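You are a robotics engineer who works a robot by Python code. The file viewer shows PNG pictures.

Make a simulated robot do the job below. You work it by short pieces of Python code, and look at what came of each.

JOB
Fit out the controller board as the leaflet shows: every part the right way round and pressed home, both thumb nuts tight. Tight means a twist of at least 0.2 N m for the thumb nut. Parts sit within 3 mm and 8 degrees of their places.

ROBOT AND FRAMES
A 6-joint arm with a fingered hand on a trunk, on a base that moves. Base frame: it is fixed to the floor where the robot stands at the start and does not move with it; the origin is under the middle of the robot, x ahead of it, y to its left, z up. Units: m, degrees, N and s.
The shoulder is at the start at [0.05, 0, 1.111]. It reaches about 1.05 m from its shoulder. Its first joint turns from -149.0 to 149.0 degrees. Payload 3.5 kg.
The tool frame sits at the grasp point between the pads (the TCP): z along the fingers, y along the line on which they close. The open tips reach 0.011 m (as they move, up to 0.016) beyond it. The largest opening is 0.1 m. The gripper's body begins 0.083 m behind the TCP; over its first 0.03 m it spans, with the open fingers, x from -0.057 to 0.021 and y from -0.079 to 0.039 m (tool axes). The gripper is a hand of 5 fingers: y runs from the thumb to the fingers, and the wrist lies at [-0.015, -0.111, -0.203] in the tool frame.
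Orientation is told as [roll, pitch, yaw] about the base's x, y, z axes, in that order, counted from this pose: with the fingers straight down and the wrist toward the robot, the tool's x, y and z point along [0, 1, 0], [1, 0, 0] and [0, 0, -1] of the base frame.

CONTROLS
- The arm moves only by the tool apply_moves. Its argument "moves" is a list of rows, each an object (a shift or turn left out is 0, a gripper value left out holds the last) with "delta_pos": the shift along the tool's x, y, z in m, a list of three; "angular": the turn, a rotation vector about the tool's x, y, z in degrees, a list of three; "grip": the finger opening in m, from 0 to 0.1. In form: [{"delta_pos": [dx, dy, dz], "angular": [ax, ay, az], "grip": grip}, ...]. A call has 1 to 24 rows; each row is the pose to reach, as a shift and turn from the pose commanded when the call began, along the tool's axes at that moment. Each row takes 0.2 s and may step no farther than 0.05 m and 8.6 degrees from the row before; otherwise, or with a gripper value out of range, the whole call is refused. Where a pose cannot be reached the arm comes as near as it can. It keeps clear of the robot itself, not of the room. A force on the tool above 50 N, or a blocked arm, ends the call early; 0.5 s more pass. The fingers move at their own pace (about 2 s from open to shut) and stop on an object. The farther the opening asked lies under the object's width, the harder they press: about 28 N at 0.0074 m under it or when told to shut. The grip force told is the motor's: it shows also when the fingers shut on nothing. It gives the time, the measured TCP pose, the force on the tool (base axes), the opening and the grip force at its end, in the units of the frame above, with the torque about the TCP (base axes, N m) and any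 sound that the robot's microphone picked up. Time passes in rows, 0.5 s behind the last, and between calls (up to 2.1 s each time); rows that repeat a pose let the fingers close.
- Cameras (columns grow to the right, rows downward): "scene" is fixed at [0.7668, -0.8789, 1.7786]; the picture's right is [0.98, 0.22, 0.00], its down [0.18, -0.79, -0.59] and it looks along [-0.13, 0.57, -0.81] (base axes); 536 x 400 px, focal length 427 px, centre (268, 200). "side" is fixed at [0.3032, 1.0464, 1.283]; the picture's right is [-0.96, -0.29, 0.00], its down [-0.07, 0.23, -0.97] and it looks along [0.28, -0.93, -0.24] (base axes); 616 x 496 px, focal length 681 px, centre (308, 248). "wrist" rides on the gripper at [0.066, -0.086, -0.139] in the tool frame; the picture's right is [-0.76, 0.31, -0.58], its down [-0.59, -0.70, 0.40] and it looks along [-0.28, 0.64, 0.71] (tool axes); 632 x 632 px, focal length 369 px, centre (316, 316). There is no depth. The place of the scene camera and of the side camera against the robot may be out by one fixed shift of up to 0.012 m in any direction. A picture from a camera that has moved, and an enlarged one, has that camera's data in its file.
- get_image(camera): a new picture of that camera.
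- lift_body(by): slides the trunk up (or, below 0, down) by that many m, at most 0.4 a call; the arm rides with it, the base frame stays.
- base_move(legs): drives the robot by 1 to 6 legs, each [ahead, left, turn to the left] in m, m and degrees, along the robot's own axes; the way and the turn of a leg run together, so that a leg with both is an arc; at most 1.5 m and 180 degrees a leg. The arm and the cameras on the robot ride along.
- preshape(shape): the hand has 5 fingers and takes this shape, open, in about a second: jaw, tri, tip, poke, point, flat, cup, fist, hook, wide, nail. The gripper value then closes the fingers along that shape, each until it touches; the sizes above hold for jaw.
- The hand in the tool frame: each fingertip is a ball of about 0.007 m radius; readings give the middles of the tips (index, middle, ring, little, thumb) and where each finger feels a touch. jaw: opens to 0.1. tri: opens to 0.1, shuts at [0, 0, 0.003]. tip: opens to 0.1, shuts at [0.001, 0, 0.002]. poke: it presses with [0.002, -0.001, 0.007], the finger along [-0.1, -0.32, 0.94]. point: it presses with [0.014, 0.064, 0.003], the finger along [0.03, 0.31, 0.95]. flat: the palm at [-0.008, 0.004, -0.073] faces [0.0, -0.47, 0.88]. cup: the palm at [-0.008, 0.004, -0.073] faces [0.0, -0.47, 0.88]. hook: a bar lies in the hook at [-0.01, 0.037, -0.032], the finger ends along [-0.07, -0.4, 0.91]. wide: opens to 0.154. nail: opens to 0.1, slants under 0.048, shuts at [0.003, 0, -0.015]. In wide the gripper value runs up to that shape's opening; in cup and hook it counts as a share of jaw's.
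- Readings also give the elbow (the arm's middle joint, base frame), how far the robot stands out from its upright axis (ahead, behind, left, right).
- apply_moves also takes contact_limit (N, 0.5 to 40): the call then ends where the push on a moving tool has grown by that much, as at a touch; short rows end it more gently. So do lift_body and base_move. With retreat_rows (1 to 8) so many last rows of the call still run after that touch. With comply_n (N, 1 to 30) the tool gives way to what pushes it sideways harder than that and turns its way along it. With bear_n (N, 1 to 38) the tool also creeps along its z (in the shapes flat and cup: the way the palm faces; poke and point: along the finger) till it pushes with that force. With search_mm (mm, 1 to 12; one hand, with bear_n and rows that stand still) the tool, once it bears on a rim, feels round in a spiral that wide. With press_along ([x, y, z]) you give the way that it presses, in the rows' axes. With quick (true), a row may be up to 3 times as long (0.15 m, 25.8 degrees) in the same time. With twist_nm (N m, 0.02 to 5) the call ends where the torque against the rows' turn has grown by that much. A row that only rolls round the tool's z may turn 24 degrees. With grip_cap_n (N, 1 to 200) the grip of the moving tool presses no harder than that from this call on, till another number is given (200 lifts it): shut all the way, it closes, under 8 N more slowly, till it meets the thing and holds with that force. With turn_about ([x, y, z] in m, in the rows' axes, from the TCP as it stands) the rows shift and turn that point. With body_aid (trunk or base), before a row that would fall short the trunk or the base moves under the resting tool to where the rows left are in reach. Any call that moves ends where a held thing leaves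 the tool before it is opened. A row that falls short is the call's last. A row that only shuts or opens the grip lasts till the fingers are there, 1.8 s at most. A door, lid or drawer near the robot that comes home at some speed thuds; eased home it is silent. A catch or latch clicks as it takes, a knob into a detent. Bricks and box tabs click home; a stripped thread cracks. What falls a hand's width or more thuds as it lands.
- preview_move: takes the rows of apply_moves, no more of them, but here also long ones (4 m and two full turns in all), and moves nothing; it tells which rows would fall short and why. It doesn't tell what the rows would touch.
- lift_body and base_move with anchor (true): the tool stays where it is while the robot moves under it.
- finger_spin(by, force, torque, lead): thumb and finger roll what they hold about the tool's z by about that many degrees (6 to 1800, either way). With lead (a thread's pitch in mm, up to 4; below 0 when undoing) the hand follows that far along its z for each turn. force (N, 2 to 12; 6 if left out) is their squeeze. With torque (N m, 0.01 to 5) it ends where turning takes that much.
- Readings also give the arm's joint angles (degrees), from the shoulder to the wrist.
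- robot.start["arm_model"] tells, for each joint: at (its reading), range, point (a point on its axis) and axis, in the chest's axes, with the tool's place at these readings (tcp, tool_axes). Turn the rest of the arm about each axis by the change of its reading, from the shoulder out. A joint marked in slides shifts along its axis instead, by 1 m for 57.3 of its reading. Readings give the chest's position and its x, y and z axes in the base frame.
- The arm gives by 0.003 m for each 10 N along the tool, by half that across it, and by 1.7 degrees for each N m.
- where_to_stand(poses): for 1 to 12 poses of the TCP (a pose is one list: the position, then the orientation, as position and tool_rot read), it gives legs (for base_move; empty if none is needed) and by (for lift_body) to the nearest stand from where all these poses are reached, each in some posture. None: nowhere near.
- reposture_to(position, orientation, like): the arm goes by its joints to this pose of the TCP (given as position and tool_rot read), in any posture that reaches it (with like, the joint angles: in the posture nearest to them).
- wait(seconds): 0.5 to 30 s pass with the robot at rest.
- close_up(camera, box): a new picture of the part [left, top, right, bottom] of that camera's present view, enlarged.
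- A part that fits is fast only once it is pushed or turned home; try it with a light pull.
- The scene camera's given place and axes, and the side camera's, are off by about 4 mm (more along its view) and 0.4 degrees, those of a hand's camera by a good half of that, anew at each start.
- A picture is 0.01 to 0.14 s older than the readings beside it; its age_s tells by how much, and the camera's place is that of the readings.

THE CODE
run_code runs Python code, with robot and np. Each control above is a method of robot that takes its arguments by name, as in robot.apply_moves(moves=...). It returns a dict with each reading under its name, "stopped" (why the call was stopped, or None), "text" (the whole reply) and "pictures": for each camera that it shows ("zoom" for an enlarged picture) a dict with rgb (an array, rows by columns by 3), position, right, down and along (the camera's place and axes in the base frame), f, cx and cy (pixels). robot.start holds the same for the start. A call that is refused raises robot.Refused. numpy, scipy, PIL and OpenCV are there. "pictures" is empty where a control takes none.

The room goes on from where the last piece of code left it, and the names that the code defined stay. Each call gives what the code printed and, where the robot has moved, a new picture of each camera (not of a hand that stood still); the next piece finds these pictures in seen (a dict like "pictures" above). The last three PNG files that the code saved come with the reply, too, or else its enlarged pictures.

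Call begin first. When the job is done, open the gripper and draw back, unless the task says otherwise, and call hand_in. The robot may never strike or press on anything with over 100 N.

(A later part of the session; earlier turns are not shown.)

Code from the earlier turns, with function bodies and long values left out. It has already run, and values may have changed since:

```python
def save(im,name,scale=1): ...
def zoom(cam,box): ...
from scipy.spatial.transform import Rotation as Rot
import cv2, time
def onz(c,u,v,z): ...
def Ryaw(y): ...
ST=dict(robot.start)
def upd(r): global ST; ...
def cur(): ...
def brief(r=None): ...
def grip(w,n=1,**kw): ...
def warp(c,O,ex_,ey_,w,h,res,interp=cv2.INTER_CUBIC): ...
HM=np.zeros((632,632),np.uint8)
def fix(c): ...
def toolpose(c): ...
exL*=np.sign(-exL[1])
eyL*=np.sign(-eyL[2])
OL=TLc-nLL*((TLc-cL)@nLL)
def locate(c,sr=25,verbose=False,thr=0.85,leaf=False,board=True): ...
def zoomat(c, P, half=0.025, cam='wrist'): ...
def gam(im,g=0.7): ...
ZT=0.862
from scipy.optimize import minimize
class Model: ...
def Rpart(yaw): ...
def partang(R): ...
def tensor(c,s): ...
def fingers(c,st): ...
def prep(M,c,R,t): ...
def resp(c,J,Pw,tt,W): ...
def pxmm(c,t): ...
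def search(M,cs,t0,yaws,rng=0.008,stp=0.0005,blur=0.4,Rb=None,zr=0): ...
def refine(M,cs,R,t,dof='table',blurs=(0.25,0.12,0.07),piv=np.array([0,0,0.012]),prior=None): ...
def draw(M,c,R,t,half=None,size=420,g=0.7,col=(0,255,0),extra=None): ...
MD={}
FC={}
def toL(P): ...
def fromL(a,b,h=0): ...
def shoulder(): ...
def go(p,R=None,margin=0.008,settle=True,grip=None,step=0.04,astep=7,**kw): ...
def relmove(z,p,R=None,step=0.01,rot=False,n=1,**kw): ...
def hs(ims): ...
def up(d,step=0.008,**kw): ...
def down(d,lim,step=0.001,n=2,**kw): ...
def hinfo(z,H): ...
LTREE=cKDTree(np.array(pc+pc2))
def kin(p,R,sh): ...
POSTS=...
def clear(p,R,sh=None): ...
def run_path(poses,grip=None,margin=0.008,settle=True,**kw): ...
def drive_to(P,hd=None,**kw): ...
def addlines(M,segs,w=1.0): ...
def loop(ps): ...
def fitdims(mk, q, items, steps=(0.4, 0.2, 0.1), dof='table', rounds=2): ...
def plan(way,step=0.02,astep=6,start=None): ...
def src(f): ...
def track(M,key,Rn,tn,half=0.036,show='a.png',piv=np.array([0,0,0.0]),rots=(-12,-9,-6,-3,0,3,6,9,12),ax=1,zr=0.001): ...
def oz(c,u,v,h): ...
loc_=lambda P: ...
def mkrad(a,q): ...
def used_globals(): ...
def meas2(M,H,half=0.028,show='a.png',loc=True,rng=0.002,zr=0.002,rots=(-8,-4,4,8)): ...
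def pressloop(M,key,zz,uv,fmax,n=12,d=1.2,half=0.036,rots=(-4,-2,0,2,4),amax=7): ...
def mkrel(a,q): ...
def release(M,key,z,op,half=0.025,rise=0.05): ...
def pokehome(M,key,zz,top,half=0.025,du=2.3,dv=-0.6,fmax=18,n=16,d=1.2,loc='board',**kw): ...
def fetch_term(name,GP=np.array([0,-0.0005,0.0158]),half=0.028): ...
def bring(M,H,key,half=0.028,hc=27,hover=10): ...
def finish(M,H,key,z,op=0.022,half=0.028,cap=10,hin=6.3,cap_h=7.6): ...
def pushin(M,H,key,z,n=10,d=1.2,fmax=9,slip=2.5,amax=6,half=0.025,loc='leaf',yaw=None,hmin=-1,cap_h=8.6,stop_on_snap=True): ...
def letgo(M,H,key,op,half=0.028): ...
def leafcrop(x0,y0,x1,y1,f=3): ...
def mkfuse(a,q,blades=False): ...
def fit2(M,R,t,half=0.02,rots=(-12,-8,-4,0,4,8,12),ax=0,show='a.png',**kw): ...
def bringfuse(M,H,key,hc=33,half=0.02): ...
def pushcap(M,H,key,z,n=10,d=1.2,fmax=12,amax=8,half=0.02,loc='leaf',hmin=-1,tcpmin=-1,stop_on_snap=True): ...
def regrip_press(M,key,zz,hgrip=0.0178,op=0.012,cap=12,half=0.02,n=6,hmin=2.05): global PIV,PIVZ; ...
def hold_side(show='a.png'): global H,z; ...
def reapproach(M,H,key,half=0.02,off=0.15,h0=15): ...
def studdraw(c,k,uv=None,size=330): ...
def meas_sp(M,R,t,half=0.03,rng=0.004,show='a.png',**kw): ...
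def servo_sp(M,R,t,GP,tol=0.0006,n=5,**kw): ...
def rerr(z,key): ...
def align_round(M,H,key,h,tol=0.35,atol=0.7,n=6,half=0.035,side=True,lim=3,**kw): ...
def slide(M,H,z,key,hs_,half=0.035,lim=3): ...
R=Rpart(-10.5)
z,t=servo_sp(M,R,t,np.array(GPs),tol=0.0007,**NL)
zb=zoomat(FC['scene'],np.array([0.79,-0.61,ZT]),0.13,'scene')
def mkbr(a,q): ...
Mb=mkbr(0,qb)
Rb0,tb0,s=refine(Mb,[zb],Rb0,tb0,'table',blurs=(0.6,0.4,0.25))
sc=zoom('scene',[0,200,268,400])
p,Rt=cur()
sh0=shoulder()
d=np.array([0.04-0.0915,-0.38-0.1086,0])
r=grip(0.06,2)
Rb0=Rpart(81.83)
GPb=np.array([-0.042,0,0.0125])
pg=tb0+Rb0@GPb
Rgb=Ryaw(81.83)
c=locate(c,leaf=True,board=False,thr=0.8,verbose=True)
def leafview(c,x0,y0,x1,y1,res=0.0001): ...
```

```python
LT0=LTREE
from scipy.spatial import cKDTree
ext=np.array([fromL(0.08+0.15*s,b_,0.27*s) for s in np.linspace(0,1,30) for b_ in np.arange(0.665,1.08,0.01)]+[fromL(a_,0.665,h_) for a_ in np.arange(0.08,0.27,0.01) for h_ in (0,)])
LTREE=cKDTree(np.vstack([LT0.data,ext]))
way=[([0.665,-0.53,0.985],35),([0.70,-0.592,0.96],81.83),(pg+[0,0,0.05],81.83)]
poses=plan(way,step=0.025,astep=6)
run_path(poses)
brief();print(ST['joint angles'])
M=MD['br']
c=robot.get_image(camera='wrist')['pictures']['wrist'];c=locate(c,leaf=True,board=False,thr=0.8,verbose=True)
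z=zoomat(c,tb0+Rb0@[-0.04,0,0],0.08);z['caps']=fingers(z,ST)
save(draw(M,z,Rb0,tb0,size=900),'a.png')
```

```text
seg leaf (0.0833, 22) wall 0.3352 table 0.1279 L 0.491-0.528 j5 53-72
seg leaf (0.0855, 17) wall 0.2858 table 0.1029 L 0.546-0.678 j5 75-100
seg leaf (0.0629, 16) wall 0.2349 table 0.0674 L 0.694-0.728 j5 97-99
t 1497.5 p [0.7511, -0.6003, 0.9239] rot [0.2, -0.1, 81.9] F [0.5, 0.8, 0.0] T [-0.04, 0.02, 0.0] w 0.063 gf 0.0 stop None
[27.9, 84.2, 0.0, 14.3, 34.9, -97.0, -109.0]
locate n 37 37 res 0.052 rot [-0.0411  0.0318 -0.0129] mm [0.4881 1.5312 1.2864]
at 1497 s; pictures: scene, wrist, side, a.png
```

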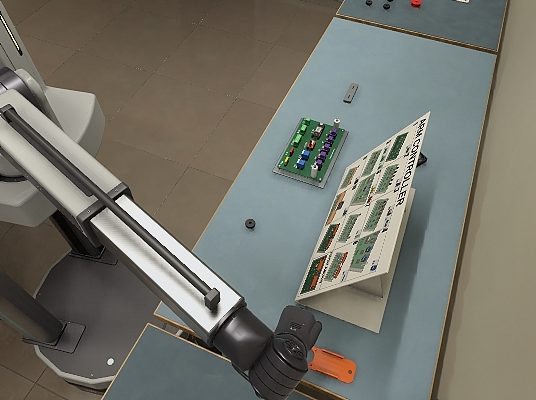

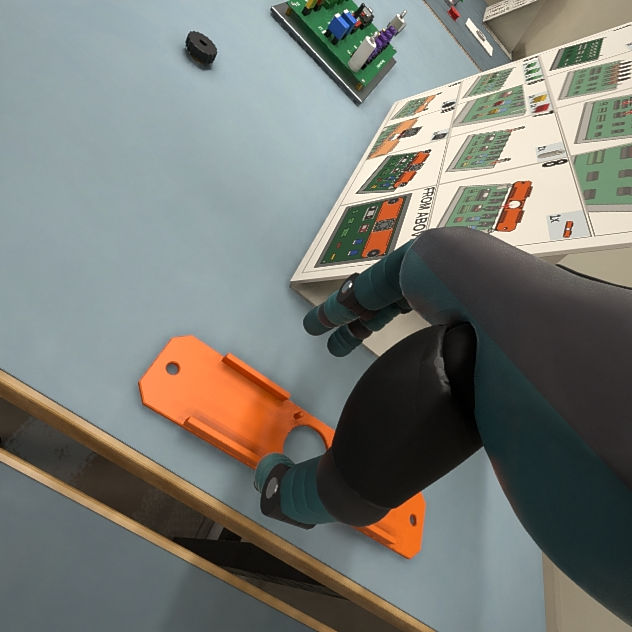

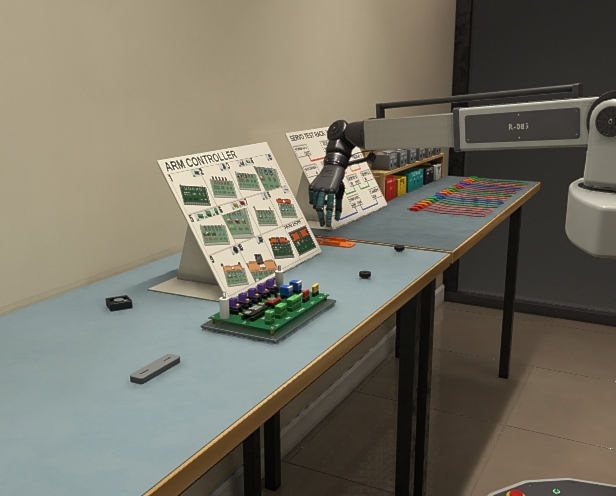

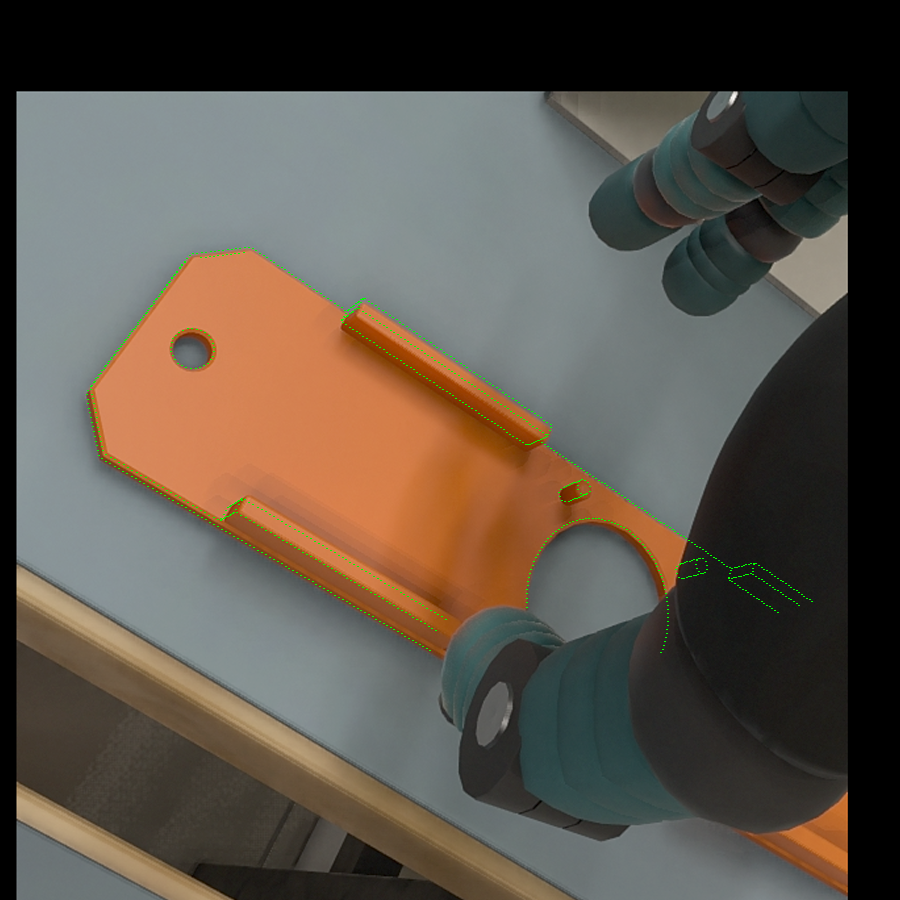

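```python
prep0=prep
HMD=cv2.dilate(HM.astype(np.uint8),np.ones((5,5),np.uint8))>0
def prep(M,c,R,t):
    P,tt,W=prep0(M,c,R,t)
    if c.get('hm'):
        q=P@R.T+t-c['position'];d=q@c['along'];u=(316+368.75*(q@c['right'])/d).astype(int).clip(0,631);v=(316+368.75*(q@c['down'])/d).astype(int).clip(0,631)
        k=~HMD[v,u];P,tt,W=P[k],tt[k],W[k]
    return P,tt,W
def mkbr(a,q):
    Lh,Wh,th,ch,r0,r1,ri,ro,rh,rc,rhole,pr,ph=q
    bx=[(r0 if s>0 else -r1,r1 if s>0 else -r0,ri if k>0 else -ro,ro if k>0 else -ri,th,rh) for s in(-1,1) for k in(-1,1)]
    cy=[(s*16,k*16,pr,th,ph) for s in(-1,1) for k in(-1,1)]
    occ=[(-Lh+ch,Lh-ch,-Wh,Wh,0,th),(-Lh,Lh,-Wh+ch,Wh-ch,0,th)]
    Mb=Model(bx,cy,occ,step=0.8,rings=[(0,0,rc,th+0.02),(94,0,rhole,th+0.02),(-94,0,rhole,th+0.02)])
    o=[(Lh,Wh-ch),(Lh-ch,Wh),(-Lh+ch,Wh),(-Lh,Wh-ch),(-Lh,-Wh+ch),(-Lh+ch,-Wh),(Lh-ch,-Wh),(Lh,-Wh+ch)]
    addlines(Mb,loop([(x,y,th) for x,y in o]));addlines(Mb,loop([(x,y,0) for x,y in o]),0.7)
    return Mb
z['hm']=True
z2=zoomat(c,tb0+Rb0@[0.08,0,0],0.05);z2['caps']=z['caps'];z2['hm']=True
items=[[0,z,Rb0,tb0],[0,zb,Rb0,tb0]]
qb=fitdims(mkbr,[104,23,3,8,28,74,19.8,22.5,11,17,3.7,1.5,10],items,steps=(0.4,0.2,0.1))
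M=MD['br']=mkbr(0,qb);R,t,s=refine(M,[z,z2],items[0][2],items[0][3],'table');print(t,partang(R),s)
save(draw(M,z,R,t,size=900),'a.png');save(draw(M,z2,R,t,size=500),'b.png')
```

```text
[104.   23.2   2.4   8.   28.   73.6  19.4  22.3  10.8  16.6   3.5   1.7  10.6] 0.692
[104.   23.2   2.3   7.9  28.   73.6  19.4  22.4  10.7  16.5   3.5   1.7  10.5] 0.676
[104.    23.25   2.25   7.95  27.95  73.55  19.45  22.45  10.6   16.5    3.45   1.75  10.5 ] 0.677
Traceback (most recent call last):
  File "code234", line 22, in <module>
    M=MD['br']=mkbr(0,qb);R,t,s=refine(M,[z,z2],items[0][2],items[0][3],'table');print(t,partang(R),s)
                                ~~~~~~^^^^^^^^^^^^^^^^^^^^^^^^^^^^^^^^^^^^^^^^^^
  File "code23", line 102, in refine
    s=minimize(f,np.zeros(n),method='Nelder-Mead',options=dict(initial_simplex=np.vstack([np.zeros(n),np.eye(n)*bl*1.5]),xatol=0.004,fatol=1e-5,maxfev=900))
  File "code23", line 100, in f
    Rn,tn=mk(x);return -np.mean([resp(c,J,P@Rn.T+tn,tt,W)[0] for c,J,P,tt,W in pre])+(prior(Rn,tn) if prior else 0)
                                 ~~~~^^^^^^^^^^^^^^^^^^^^
  File "code23", line 78, in resp
    j=cv2.remap(J,uv[...,0],uv[...,1],cv2.INTER_LINEAR)
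cv2.error: OpenCV(4.12.0) /io/opencv/modules/imgproc/src/imgwarp.cpp:1703: error: (-215:Assertion failed) !_map1.empty() in function 'remap'
at 1497 s; pictures: 3850_zoom.png
```

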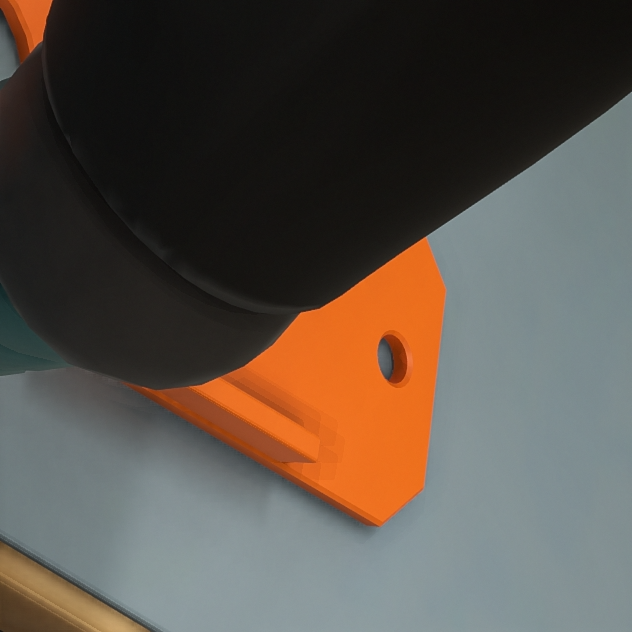

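```python
qb=[104,23.2,2.6,8,28,73.8,19.45,22.45,10.8,16.6,3.5,1.7,10.5]
M=MD['br']=mkbr(0,qb)
def shot_br(R,t,loc='leaf',uc=-0.05,half=0.075):
    c=robot.get_image(camera='wrist')['pictures']['wrist']
    c=locate(c,leaf=(loc=='leaf'),thr=0.8) if loc else fix(c)
    z=zoomat(c,t+R@[uc,0,0],half);z['caps']=fingers(z,ST);z['hm']=True;z['n']=c.get('n',0);z['full']=c;return z
def meas_br_table(R,t,rng=0.002,show='a.png',**kw):
    z=shot_br(R,t,**kw);b=search(M,[z],t,[0],rng,Rb=lambda y:R)[0]
    R,t,s=refine(M,[z],R,b[3],'table',piv=np.array([-0.05,0,0]));z['score']=s;print('br',t,partang(R)[2].round(2),round(s,3),z['n'])
    if show: save(draw(M,z,R,t,size=800),show)
    return z,R,t
z,R,t=meas_br_table(Rb0,tb0)
grip(0.056,2)
for hh in (0.030,0.020):
    relmove(z,t+R@[-0.042,-0.0005,hh],Ryaw(partang(R)[2]),rot=True,contact_limit=3)
    z,R,t=meas_br_table(R,t);p,Rt=toolpose(z);print('tcp in part',(R.T@(p-t)*1000).round(2),ST['fingertips'])
```

```text
br [ 0.7922 -0.6052  0.862 ] 81.86 0.646 38
br [ 0.7923 -0.6049  0.862 ] 81.97 0.636 32
tcp in part [-42.3   -1.05  29.37] [[0.0093, 0.0352, 0.0042], [-0.009, 0.0349, 0.0045], [-0.0238, -0.0155, -0.0411], [-0.0333, -0.0164, -0.0489], [0.0001, -0.0359, 0.0026]]
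br [ 0.7922 -0.6051  0.862 ] 81.8 0.628 29
tcp in part [-41.55  -0.83  21.21] [[0.0093, 0.0352, 0.0042], [-0.009, 0.0349, 0.0045], [-0.0238, -0.0155, -0.0411], [-0.0333, -0.0164, -0.0489], [0.0001, -0.0359, 0.0026]]
at 1501 s; pictures: scene, wrist, side, a.png
```

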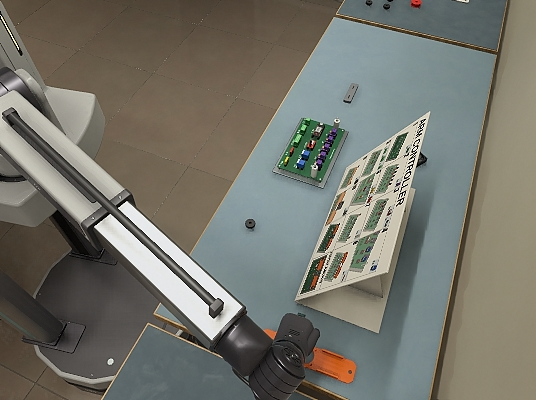

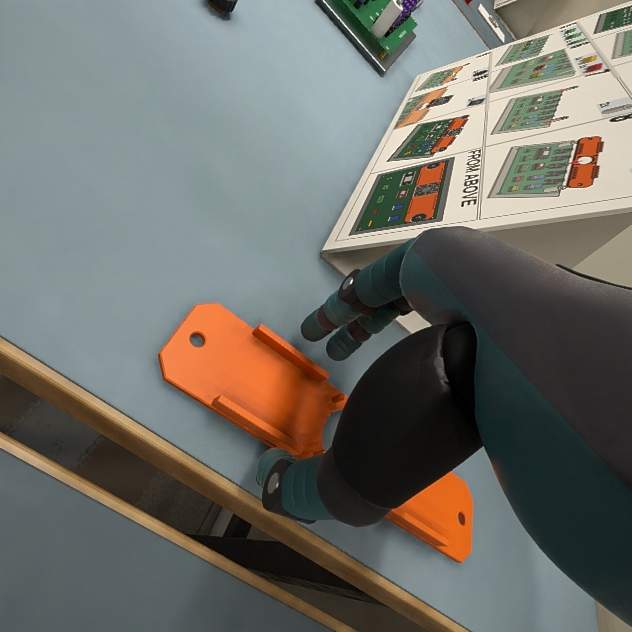

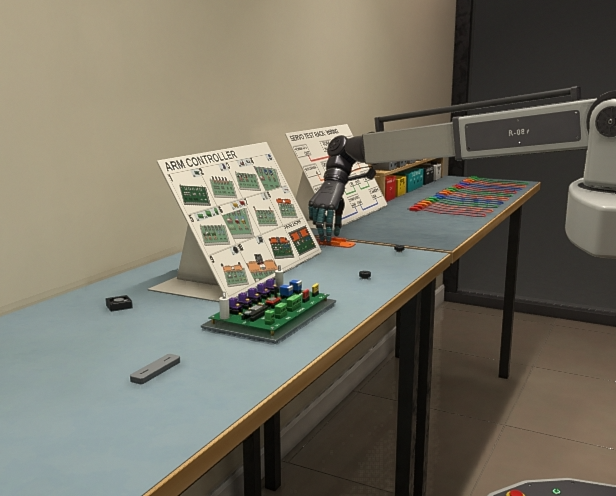

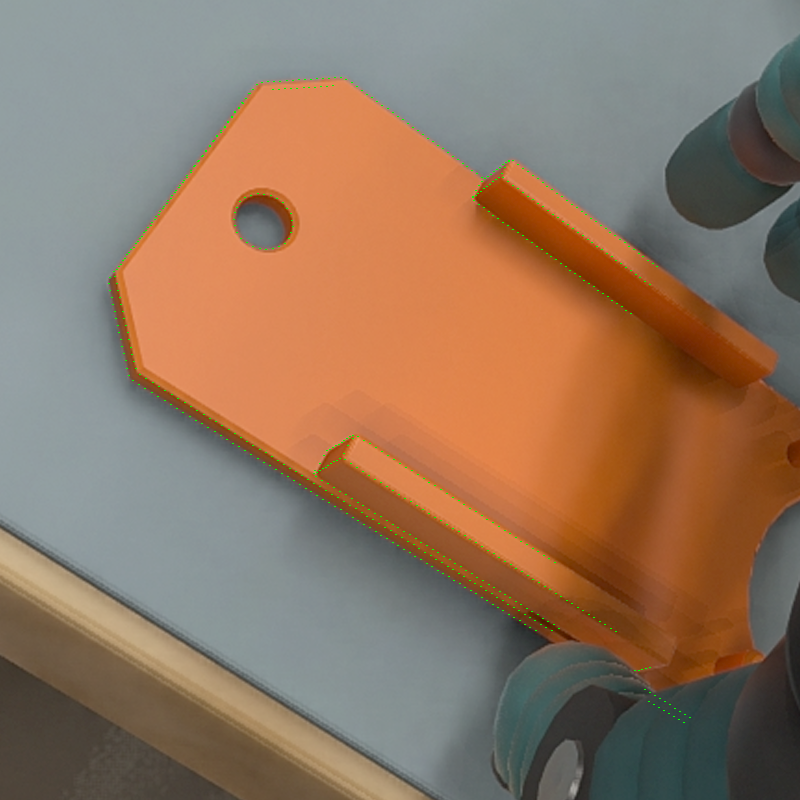

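```python
poly=np.array([(415,237),(398,270),(405,310),(415,322),(378,342),(343,393),(326,450),(323,495),(343,528),(375,528),(397,508),(470,454),(478,450),(497,503),(542,563),(632,630),(632,285),(570,280),(480,227),(430,223)])
HMD=cv2.dilate(cv2.fillPoly(np.zeros((632,632),np.uint8),[poly],1),np.ones((7,7),np.uint8))>0
relmove(z,t+R@[-0.042,-0.0003,0.0145],contact_limit=3,step=0.003)
z,R,t=meas_br_table(R,t);p,Rt=toolpose(z);print('tcp in part',(R.T@(p-t)*1000).round(2),ST['wrist_force'])
r=down(0.004,2.5,step=0.0007)
z,R,t=meas_br_table(R,t);p,Rt=toolpose(z);print('tcp in part',(R.T@(p-t)*1000).round(2),ST['fingertips'],ST.get('touch'))
```

```text
br [ 0.7923 -0.605   0.862 ] 81.87 0.605 29
tcp in part [-41.53   0.61  13.4 ] [-1.1, -0.8, 0.1]
down [0.751, -0.5995, 0.872] F [-0.46, -0.19, 0.33] None []
br [ 0.7923 -0.605   0.862 ] 81.88 0.613 28
tcp in part [-41.91  -0.38  10.32] [[0.0093, 0.0352, 0.0042], [-0.009, 0.0349, 0.0045], [-0.0238, -0.0155, -0.0411], [-0.0333, -0.0164, -0.0489], [0.0001, -0.0359, 0.0026]] None
at 1504 s; pictures: scene, wrist, side, a.png
```

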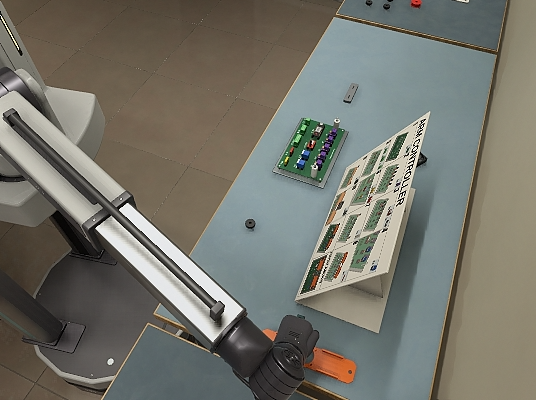

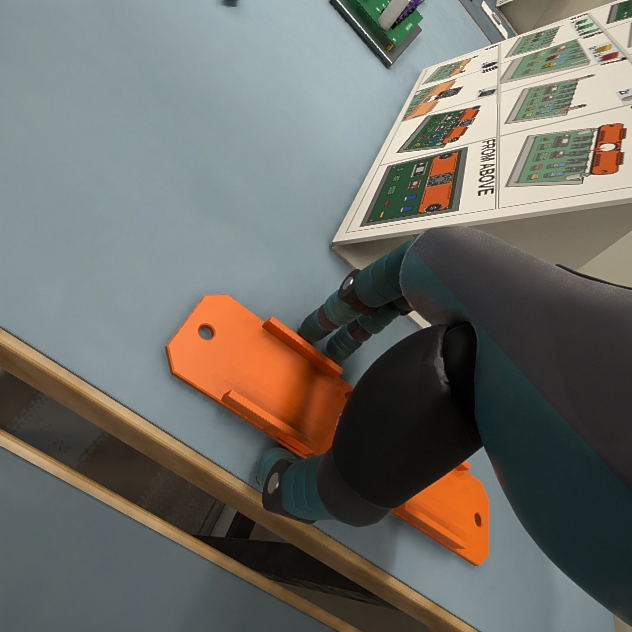

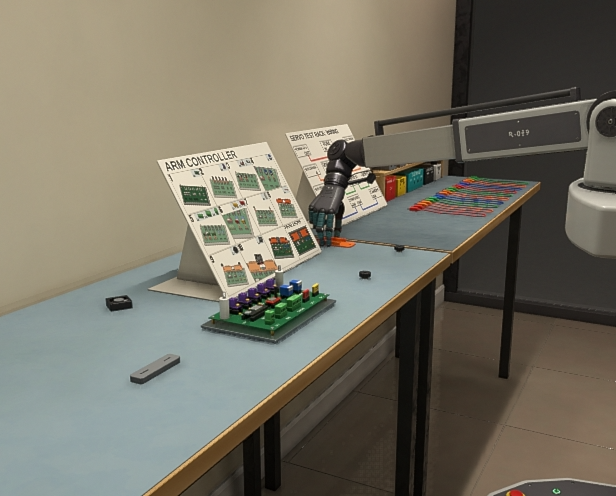

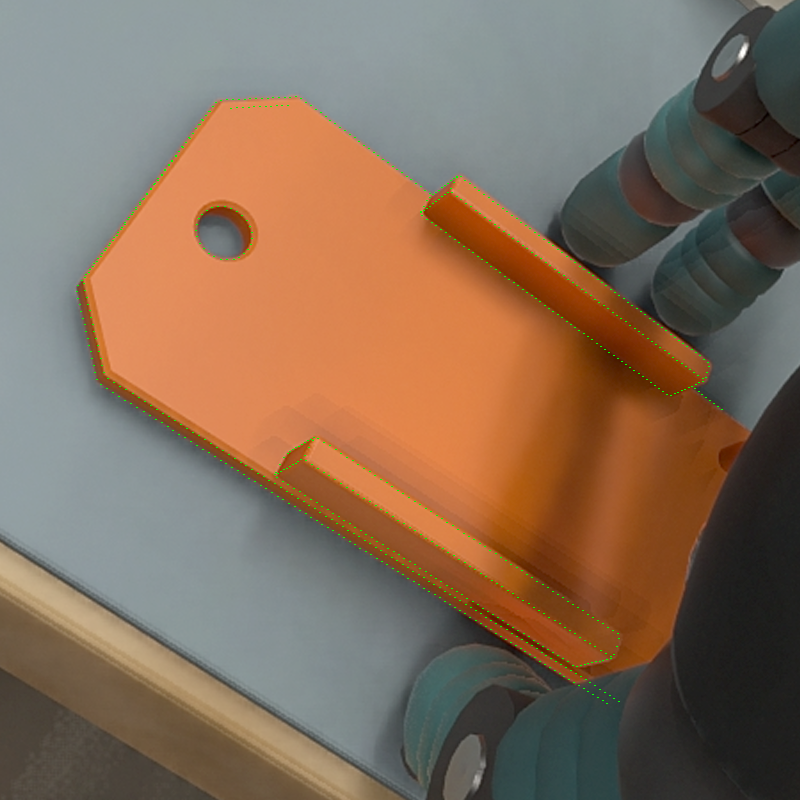

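```python
r=down(0.0025,2.5,step=0.0006);print(ST.get('touch'))
z,R,t=meas_br_table(R,t);p,Rt=toolpose(z);print('tcp in part',(R.T@(p-t)*1000).round(2),ST['fingertips'])
if r['stopped'] or ST.get('touch'):
    up(0.0012);print(ST['wrist_force'],ST.get('touch'))
    z,R,t=meas_br_table(R,t);p,Rt=toolpose(z);print('tcp in part',(R.T@(p-t)*1000).round(2),ST['fingertips'])
```

```text
down [0.7509, -0.5996, 0.8707] F [0.1, 0.2, -0.1] stopped in row 3: the force on the tool changed by as much as was asked; the commanded pose now lies on the row's line, as far along as the tool got []
[None, None, None, None, [0.0038, -0.0386, 0.0119]]
br [ 0.7923 -0.605   0.862 ] 81.9 0.619 27
tcp in part [-42.27   0.14  10.17] [[0.0093, 0.0352, 0.0042], [-0.009, 0.0349, 0.0045], [-0.0238, -0.0155, -0.0411], [-0.0333, -0.0164, -0.0489], [0.0001, -0.0359, 0.0026]]
[0.4, -0.2, -0.2] None
br [ 0.7923 -0.6051  0.862 ] 81.84 0.612 29
tcp in part [-42.31  -0.81  11.23] [[0.0093, 0.0352, 0.0042], [-0.009, 0.0349, 0.0045], [-0.0238, -0.0155, -0.0411], [-0.0333, -0.0164, -0.0489], [0.0001, -0.0359, 0.0026]]
at 1506 s; pictures: scene, wrist, side, a.png
```

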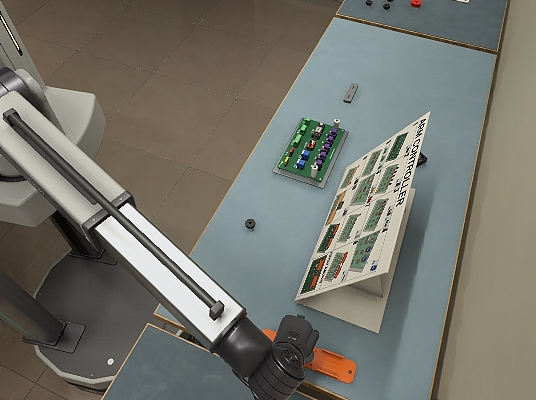

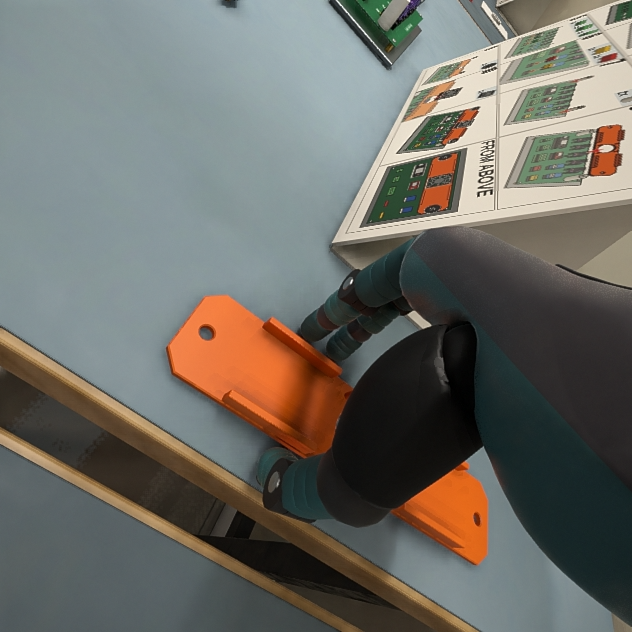

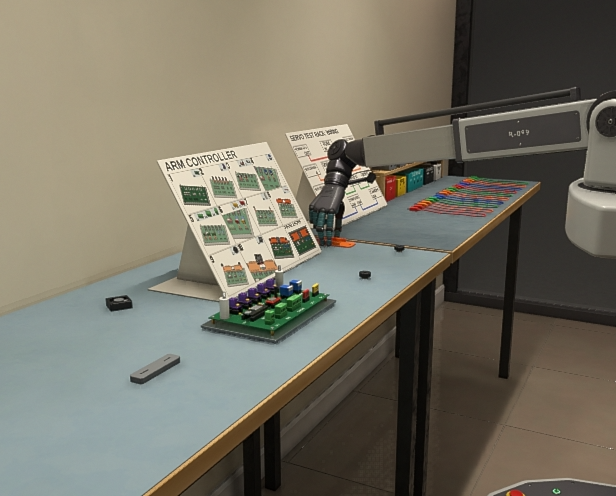

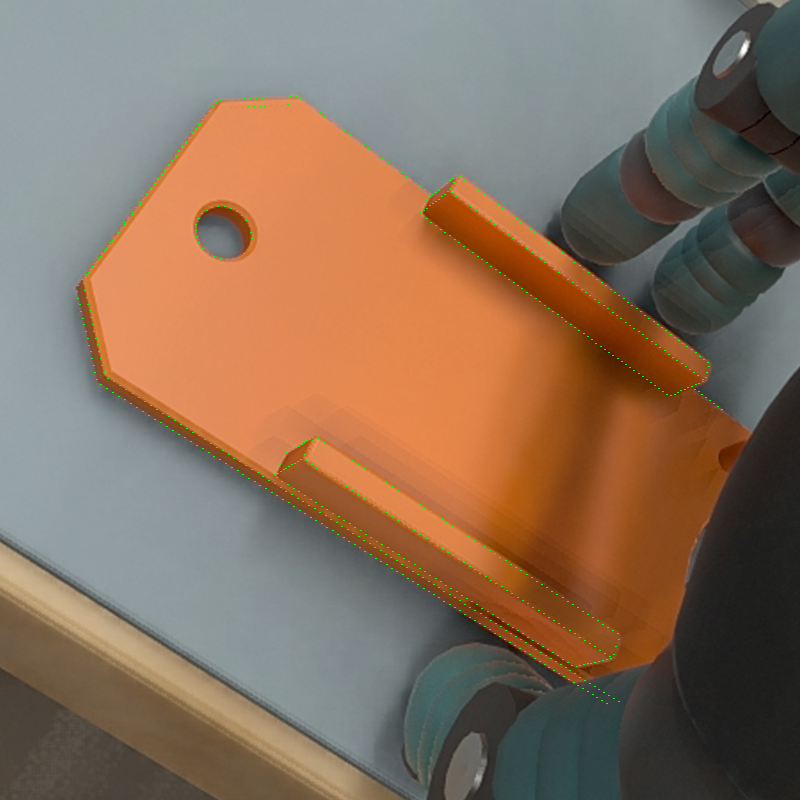

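```python
p,Rt=toolpose(z);H=(Rt.T@R,Rt.T@(t-p))
PIV=R.T@(p+Rt@[0,0,0.003]-t);PIVZ=0.003
r=grip(0.0,2,grip_cap_n=9);print(r['width'],r['grasp_force'],r.get('touch'),r['fingertips'],r['wrist_force'])
def meas_br(H,loc='leaf',show='a.png',cams=(),rots=(-4,-2,2,4),rng=0.002,zr=0.001,zw=0.003):
    c=robot.get_image(camera='wrist')['pictures']['wrist']
    c=locate(c,leaf=(loc=='leaf'),thr=0.8) if loc else fix(c)
    p,Rt=toolpose(c);R=Rt@H[0];t=p+Rt@H[1];caps=fingers(c,ST);cs=[]
    for uc,hf in ((-0.065,0.055),(0.075,0.05)):
        z=zoomat(c,t+R@[uc,0,0],hf);z['caps']=caps;z['hm']=True;z['n']=c.get('n',0)
        if len(prep(M,z,R,t)[0])>40: cs.append(z)
    for k in cams:
        q=zoomat(FC[k],t,0.115 if k=='scene' else 0.075,k);q['caps']=caps;cs.append(q)
    z0=t+R@PIV;bs=[]
    for rv in [(0,0,0)]+[tuple(np.eye(3)[k]*s) for k in range(3) for s in rots]:
        Rn=R@Rot.from_rotvec(rv,degrees=True).as_matrix();bs.append(search(M,cs,z0-Rn@PIV,[0],rng,stp=0.0007,Rb=lambda y:Rn,zr=zr,blur=0.6)[0])
    bs.sort(key=lambda b:-b[0])
    Rn,tn,s=max([refine2(M,cs,b[2],b[3]) for b in bs[:2]],key=lambda q:q[2])
    z=cs[0];z['cs']=cs[1:];z['part']=(Rn,tn);z['score']=s;z['full']=c;Hn=(Rt.T@Rn,Rt.T@(tn-p))
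    if show: save(hs([draw(M,q,Rn,tn,size=560) for q in cs[:2]]),show)
    if cams: save(hs([draw(M,q,Rn,tn,size=700) for q in cs[-len(cams):]]),'b.png')
    return z,Hn
def refine2(M,cs,R,t,blurs=(0.6,0.3,0.15),piv=np.array([-0.02,0,0.005])):
    sc=np.array([0.04,0.015,0.015])
    for bl in blurs:
        pre=[(c,tensor(c,max(0.8,bl*pxmm(c,t))))+prep(M,c,R,t) for c in cs];pre=[q for q in pre if len(q[2])>10]
        def mk(x):
            Rn=R@Rot.from_rotvec(x[3:]*sc).as_matrix();return Rn,t+R@piv-Rn@piv+x[:3]/1000
        def f(x):
            Rn,tn=mk(x);return -np.mean([resp(c,J,P@Rn.T+tn,tt,W)[0] for c,J,P,tt,W in pre])
        s=minimize(f,np.zeros(6),method='Nelder-Mead',options=dict(initial_simplex=np.vstack([np.zeros(6),np.eye(6)*bl*1.5]),xatol=0.004,fatol=1e-5,maxfev=900))
        R,t=mk(s.x)
    return R,t,-s.fun
z,H=meas_br(H);hinfo(z,H)
up(0.005,0.002)
z,H=meas_br(H);hinfo(z,H);print(z['part'][1])
```

```text
0.0398 6.8 [[0.0088, 0.0167, 0.0039], None, None, None, [0.0006, -0.0285, 0.0025]] [[0.0089, 0.0235, 0.0033], [-0.009, 0.028, 0.0037], [-0.0238, -0.0155, -0.0411], [-0.0333, -0.0164, -0.0489], [0.0007, -0.0339, 0.003]] [0.7, 0.5, -0.5]
hold [-41.92  -2.8   11.31] ang [-0.02  0.05 83.69] score 0.609 w 0.0398 gf 6.8 touch [[0.0088, 0.0167, 0.0039], [0.0006, -0.0285, 0.0025]]
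hold [-41.52  -1.75  12.42] ang [ 1.9   0.21 84.45] score 0.604 w 0.0386 gf 8.5 touch [[0.009, 0.0186, 0.0038], [-0.009, 0.019, 0.004], [0.0004, -0.0269, 0.0028]]
[ 0.7914 -0.6074  0.8655]
at 1509 s; pictures: scene, wrist, side, a.png
```

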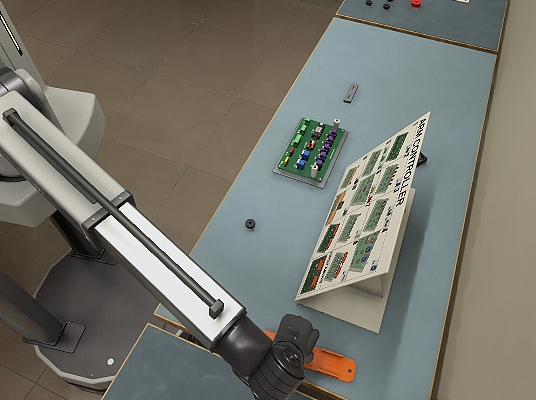

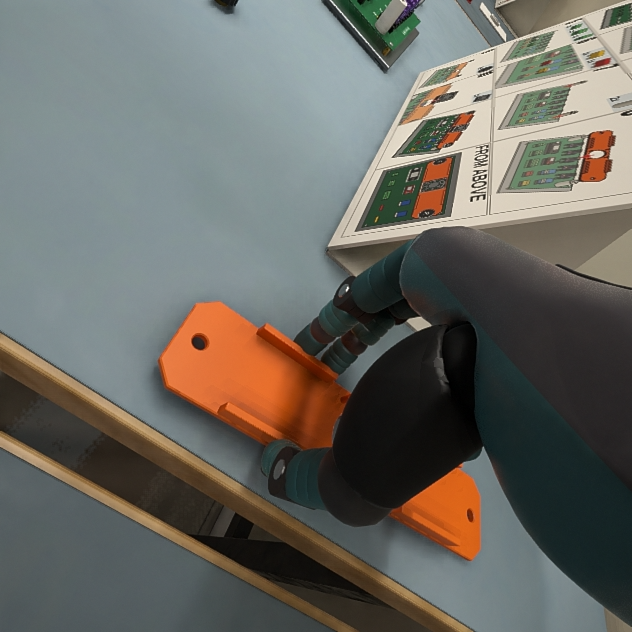

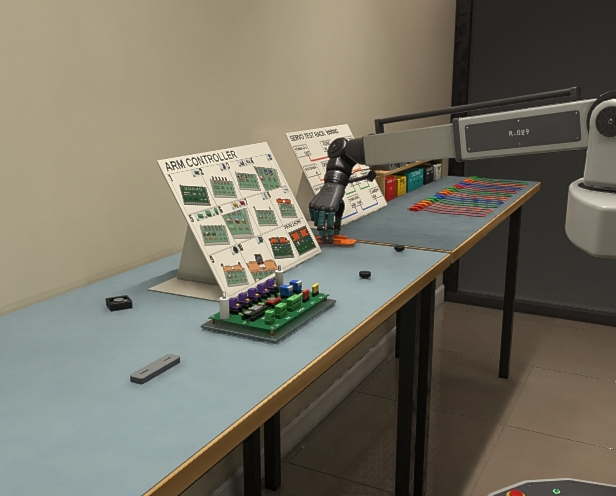

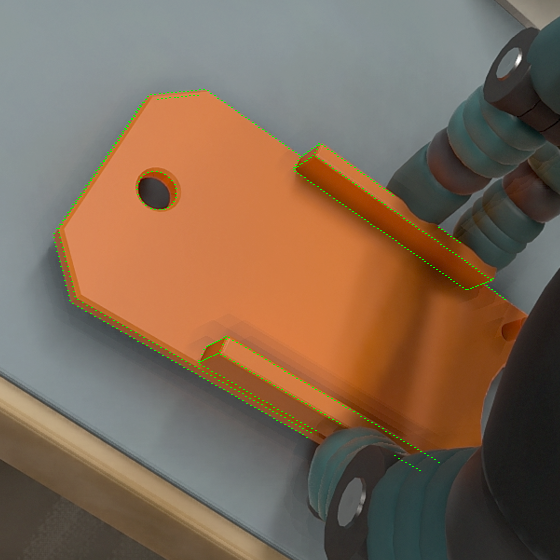

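```python
fingers0=fingers
def meas_br(H,loc='leaf',show='a.png',cams=(),rots=(-3,-1.5,1.5,3),rng=0.0014,zr=0.0007):
    c=robot.get_image(camera='wrist')['pictures']['wrist']
    c=locate(c,leaf=(loc=='leaf'),thr=0.8) if loc else fix(c)
    p,Rt=toolpose(c);R=Rt@H[0];t=p+Rt@H[1];caps=fingers(c,ST);cs=[]
    for uc,hf in ((-0.065,0.055),(0.075,0.05)):
        z=zoomat(c,t+R@[uc,0,0],hf);z['caps']=caps if uc<0 else caps[:2];z['hm']=True;z['n']=c.get('n',0)
        if len(prep(M,z,R,t)[0])>40: cs.append(z)
    for k in cams:
        q=zoomat(FC[k],t,0.115 if k=='scene' else 0.075,k);q['caps']=caps;cs.append(q)
    z0=t+R@PIV;bs=[]
    for rv in [(0,0,0)]+[tuple(np.eye(3)[k]*s) for k in range(3) for s in rots]:
        Rn=R@Rot.from_rotvec(rv,degrees=True).as_matrix();bs.append(search(M,cs,z0-Rn@PIV,[0],rng,stp=0.0007,Rb=lambda y:Rn,zr=zr,blur=0.6)[0])
    bs.sort(key=lambda b:-b[0])
    Rn,tn,s=max([refine2(M,cs,b[2],b[3]) for b in bs[:2]],key=lambda q:q[2])
    z=cs[0];z['cs']=cs[1:];z['part']=(Rn,tn);z['score']=s;z['full']=c;Hn=(Rt.T@Rn,Rt.T@(tn-p))
    if show: save(hs([draw(M,q,Rn,tn,size=560) for q in cs[:2]]),show)
    if cams: save(hs([draw(M,q,Rn,tn,size=700) for q in cs[-len(cams):]]),'b.png')
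    return z,Hn
up(0.010,0.003)
z,H=meas_br(H);hinfo(z,H);print(z['part'][1])
r=upd(robot.wait(seconds=3));print(r.get('mean force'),r['ft_torque'])
z,H=meas_br(H);hinfo(z,H);print(z['part'][1],ST['fingertips'])
```

```text
hold [-41.15  -2.15  13.34] ang [ 3.69  0.41 84.24] score 0.629 w 0.0386 gf 8.8 touch [[0.0086, 0.0181, 0.0041], [-0.0088, 0.0189, 0.0036], [0.0001, -0.0275, 0.003]]
[ 0.7915 -0.6065  0.8737]
[0.1, -0.08, -0.45] [0.01, 0.02, 0.0]
hold [-40.58  -3.46  12.68] ang [ 3.    0.29 82.69] score 0.627 w 0.0387 gf 9.0 touch [[0.0089, 0.0177, 0.0037], [-0.0089, 0.0191, 0.003], [0.001, -0.027, 0.0031]]
[ 0.7908 -0.6077  0.8748] [[0.0089, 0.0235, 0.0033], [-0.009, 0.0236, 0.003], [-0.023, -0.0187, -0.0548], [-0.0318, -0.0167, -0.0624], [0.0001, -0.0314, 0.0032]]
at 1513 s; pictures: scene, wrist, side, a.png
```

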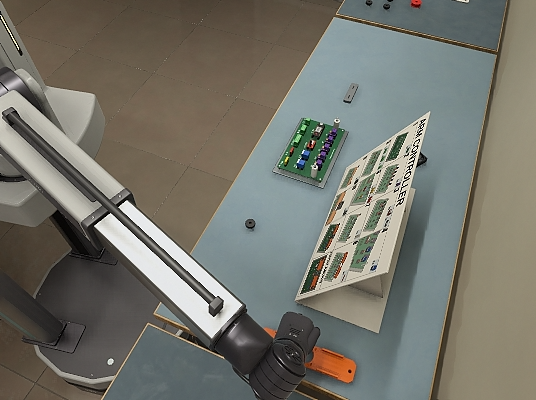

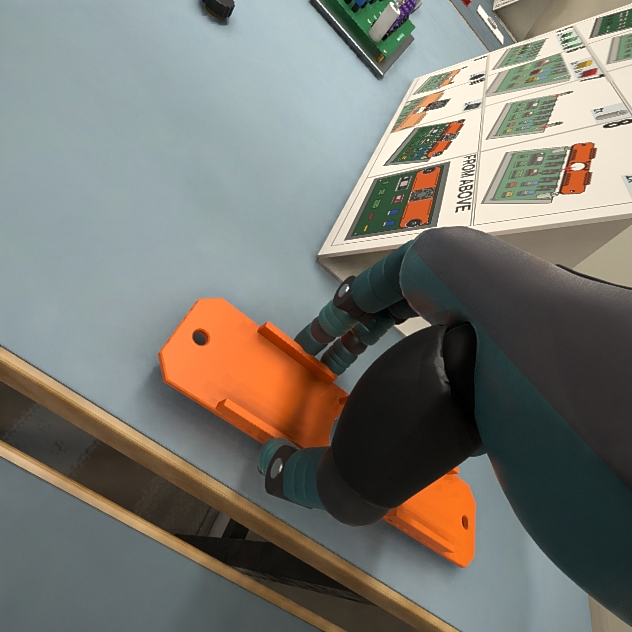

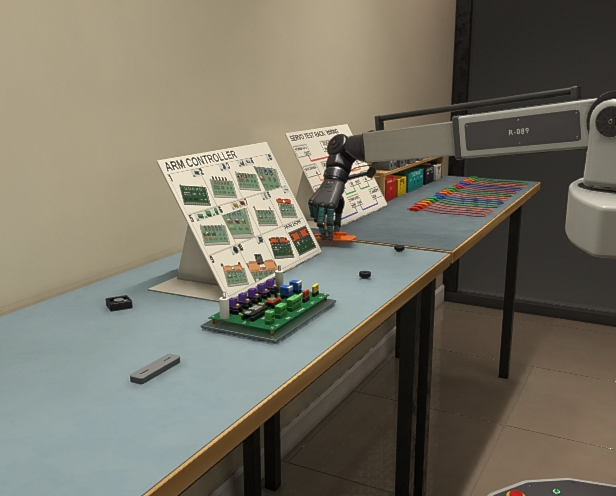

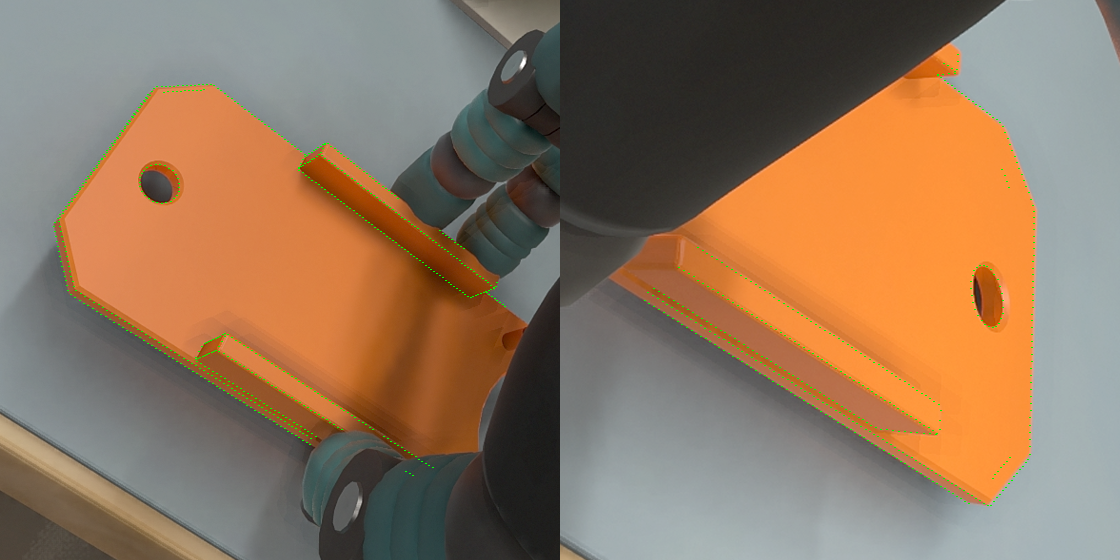

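```python
BRP=np.array([[u,v,w] for u in np.linspace(-104,104,27) for v in (-23,0,23) for w in (0,11)])/1000
def brclear(p,Rt,H):
    P=p+(BRP@H[0].T+H[1])@Rt.T;dl=LTREE.query(P)[0].min()
    po=min((np.hypot((np.linalg.norm(P[:,:2]-q[:2],axis=1)-rr).clip(0),(P[:,2]-top).clip(0)).min(),k) for k,(q,top,rr) in list(POSTS.items())+[('n1',(np.array([0.569,-0.571]),0.875,0.013)),('n2',(np.array([0.599,-0.3227]),0.875,0.013))])
    return round(float(dl),3),round(float(po[0]),3),po[1],round(float(P[:,2].min()-ZT),3)
p,Rt=cur();print(toL(p))
way=[(fromL(0.0,0.512,0.04),82),(fromL(-0.07,0.50,0.045),80),(fromL(-0.07,0.50,0.05),40),(fromL(-0.045,0.49,0.06),-7)]
poses=plan(way,step=0.012,astep=3.5)
cl=[brclear(*q,H) for q in poses];print(min(c[0] for c in cl),min(c[1:3] for c in cl),min(c[3] for c in cl))
if min(c[0] for c in cl)>0.025:
    run_path(poses)
    z,H=meas_br(H);hinfo(z,H);print(z['part'][1],ST['fingertips'])
```

```text
[0.0219 0.5207 0.0255]
seg leaf (0.0551, 16) wall 0.2435 table 0.0354 L 0.705-0.721 j5 94-95
seg leaf (0.0562, 17) wall 0.2702 table 0.0459 L 0.631-0.692 j5 94-95
seg leaf (0.0768, 17) wall 0.3337 table 0.0505 L 0.555-0.625 j5 70-92
seg leaf (0.0801, 22) wall 0.3311 table 0.0558 L 0.509-0.551 j5 46-68
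0.05 (0.029, 'n1') 0.012
hold [-40.38  -2.88  15.71] ang [ 5.96  0.41 -5.42] score 0.64 w 0.0373 gf 8.6 touch [[0.0094, 0.0182, 0.0049], [-0.0092, 0.0191, 0.0032], [0.0009, -0.0274, 0.0036]]
[ 0.6829 -0.597   0.9065] [[0.0089, 0.0235, 0.0033], [-0.0081, 0.0237, 0.0031], [-0.023, -0.0187, -0.0548], [-0.0318, -0.0167, -0.0624], [0.0001, -0.0314, 0.0032]]
at 1521 s; pictures: scene, wrist, side, a.png
```

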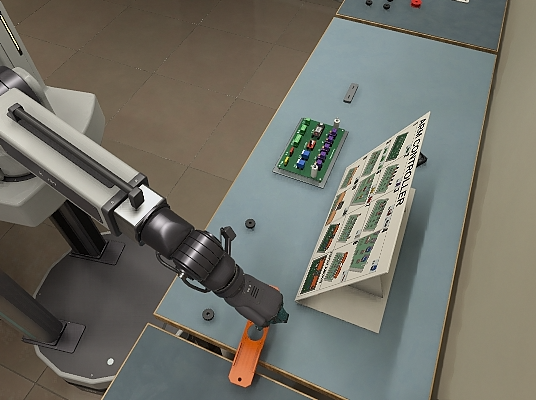

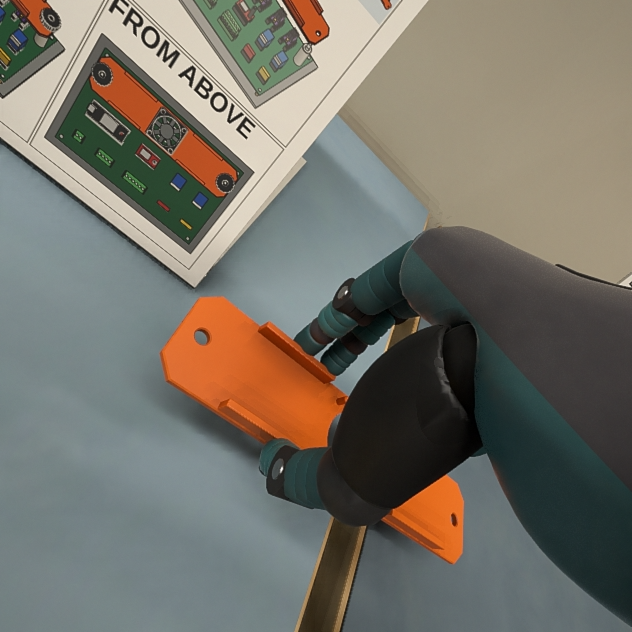

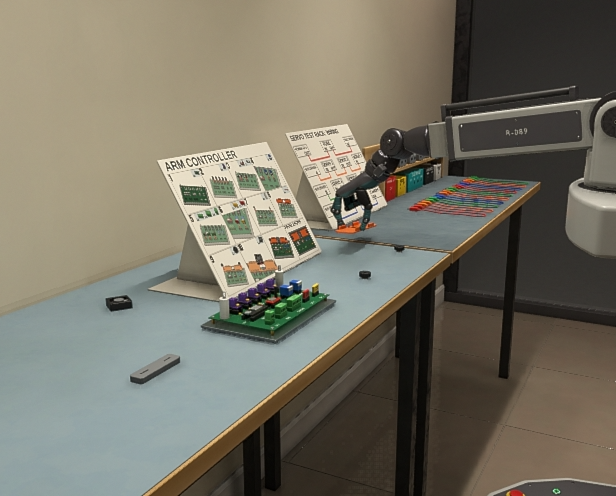

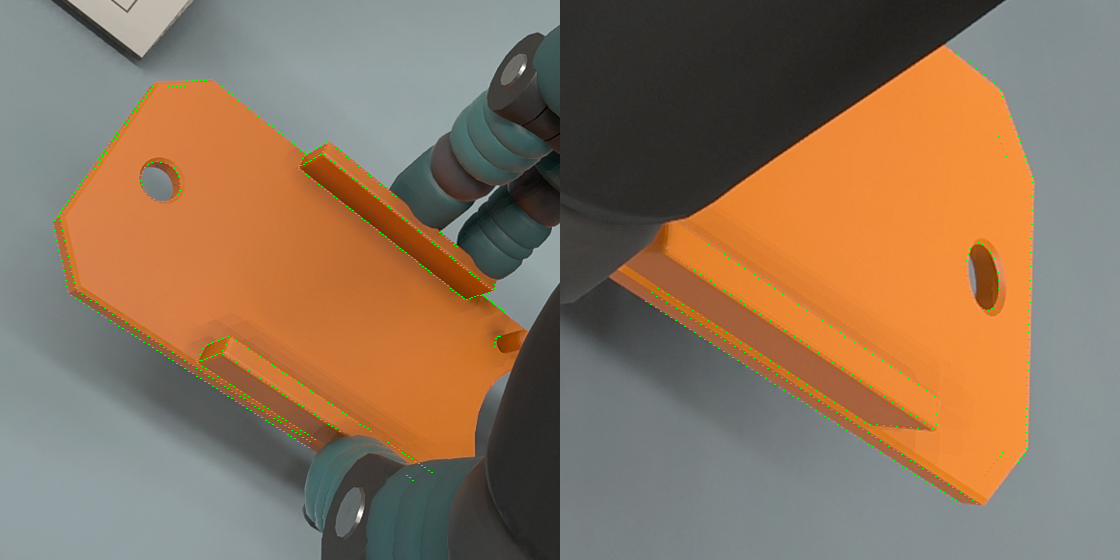

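```python
p,Rt=cur()
way=[(fromL(-0.05,0.35,0.05),-7),(fromL(-0.055,0.235,0.045),-7)]
poses=plan(way,step=0.015,astep=3.5)
cl=[brclear(*q,H) for q in poses];print(min(c[0] for c in cl),min(c[1:3] for c in cl),min(c[3] for c in cl))
if min(c[0] for c in cl)>0.025 and min(kin(*q,shoulder())[0] for q in poses)>0.487:
    run_path(poses)
    z,H=meas_br(H);hinfo(z,H);print(z['part'][1],ST['fingertips'])
```

```text
seg leaf (0.044, 22) wall 0.3322 table 0.0549 L 0.495-0.506 j5 43-46
seg leaf (0.0443, 22) wall 0.3389 table 0.0499 L 0.497-0.513 j5 43-45
0.029 (0.082, 'n2') 0.018
hold [-40.61  -2.23  16.03] ang [ 6.57  0.02 -5.04] score 0.64 w 0.0366 gf 9.2 touch [[0.0094, 0.0176, 0.0043], [-0.0089, 0.0196, 0.0033], [0.0005, -0.0272, 0.0028]]
[ 0.7166 -0.3449  0.8914] [[0.0089, 0.0235, 0.0033], [-0.009, 0.0237, 0.0029], [-0.023, -0.0187, -0.0548], [-0.0318, -0.0167, -0.0624], [-0.0004, -0.0318, 0.0028]]
at 1525 s; pictures: scene, wrist, side, a.png
```

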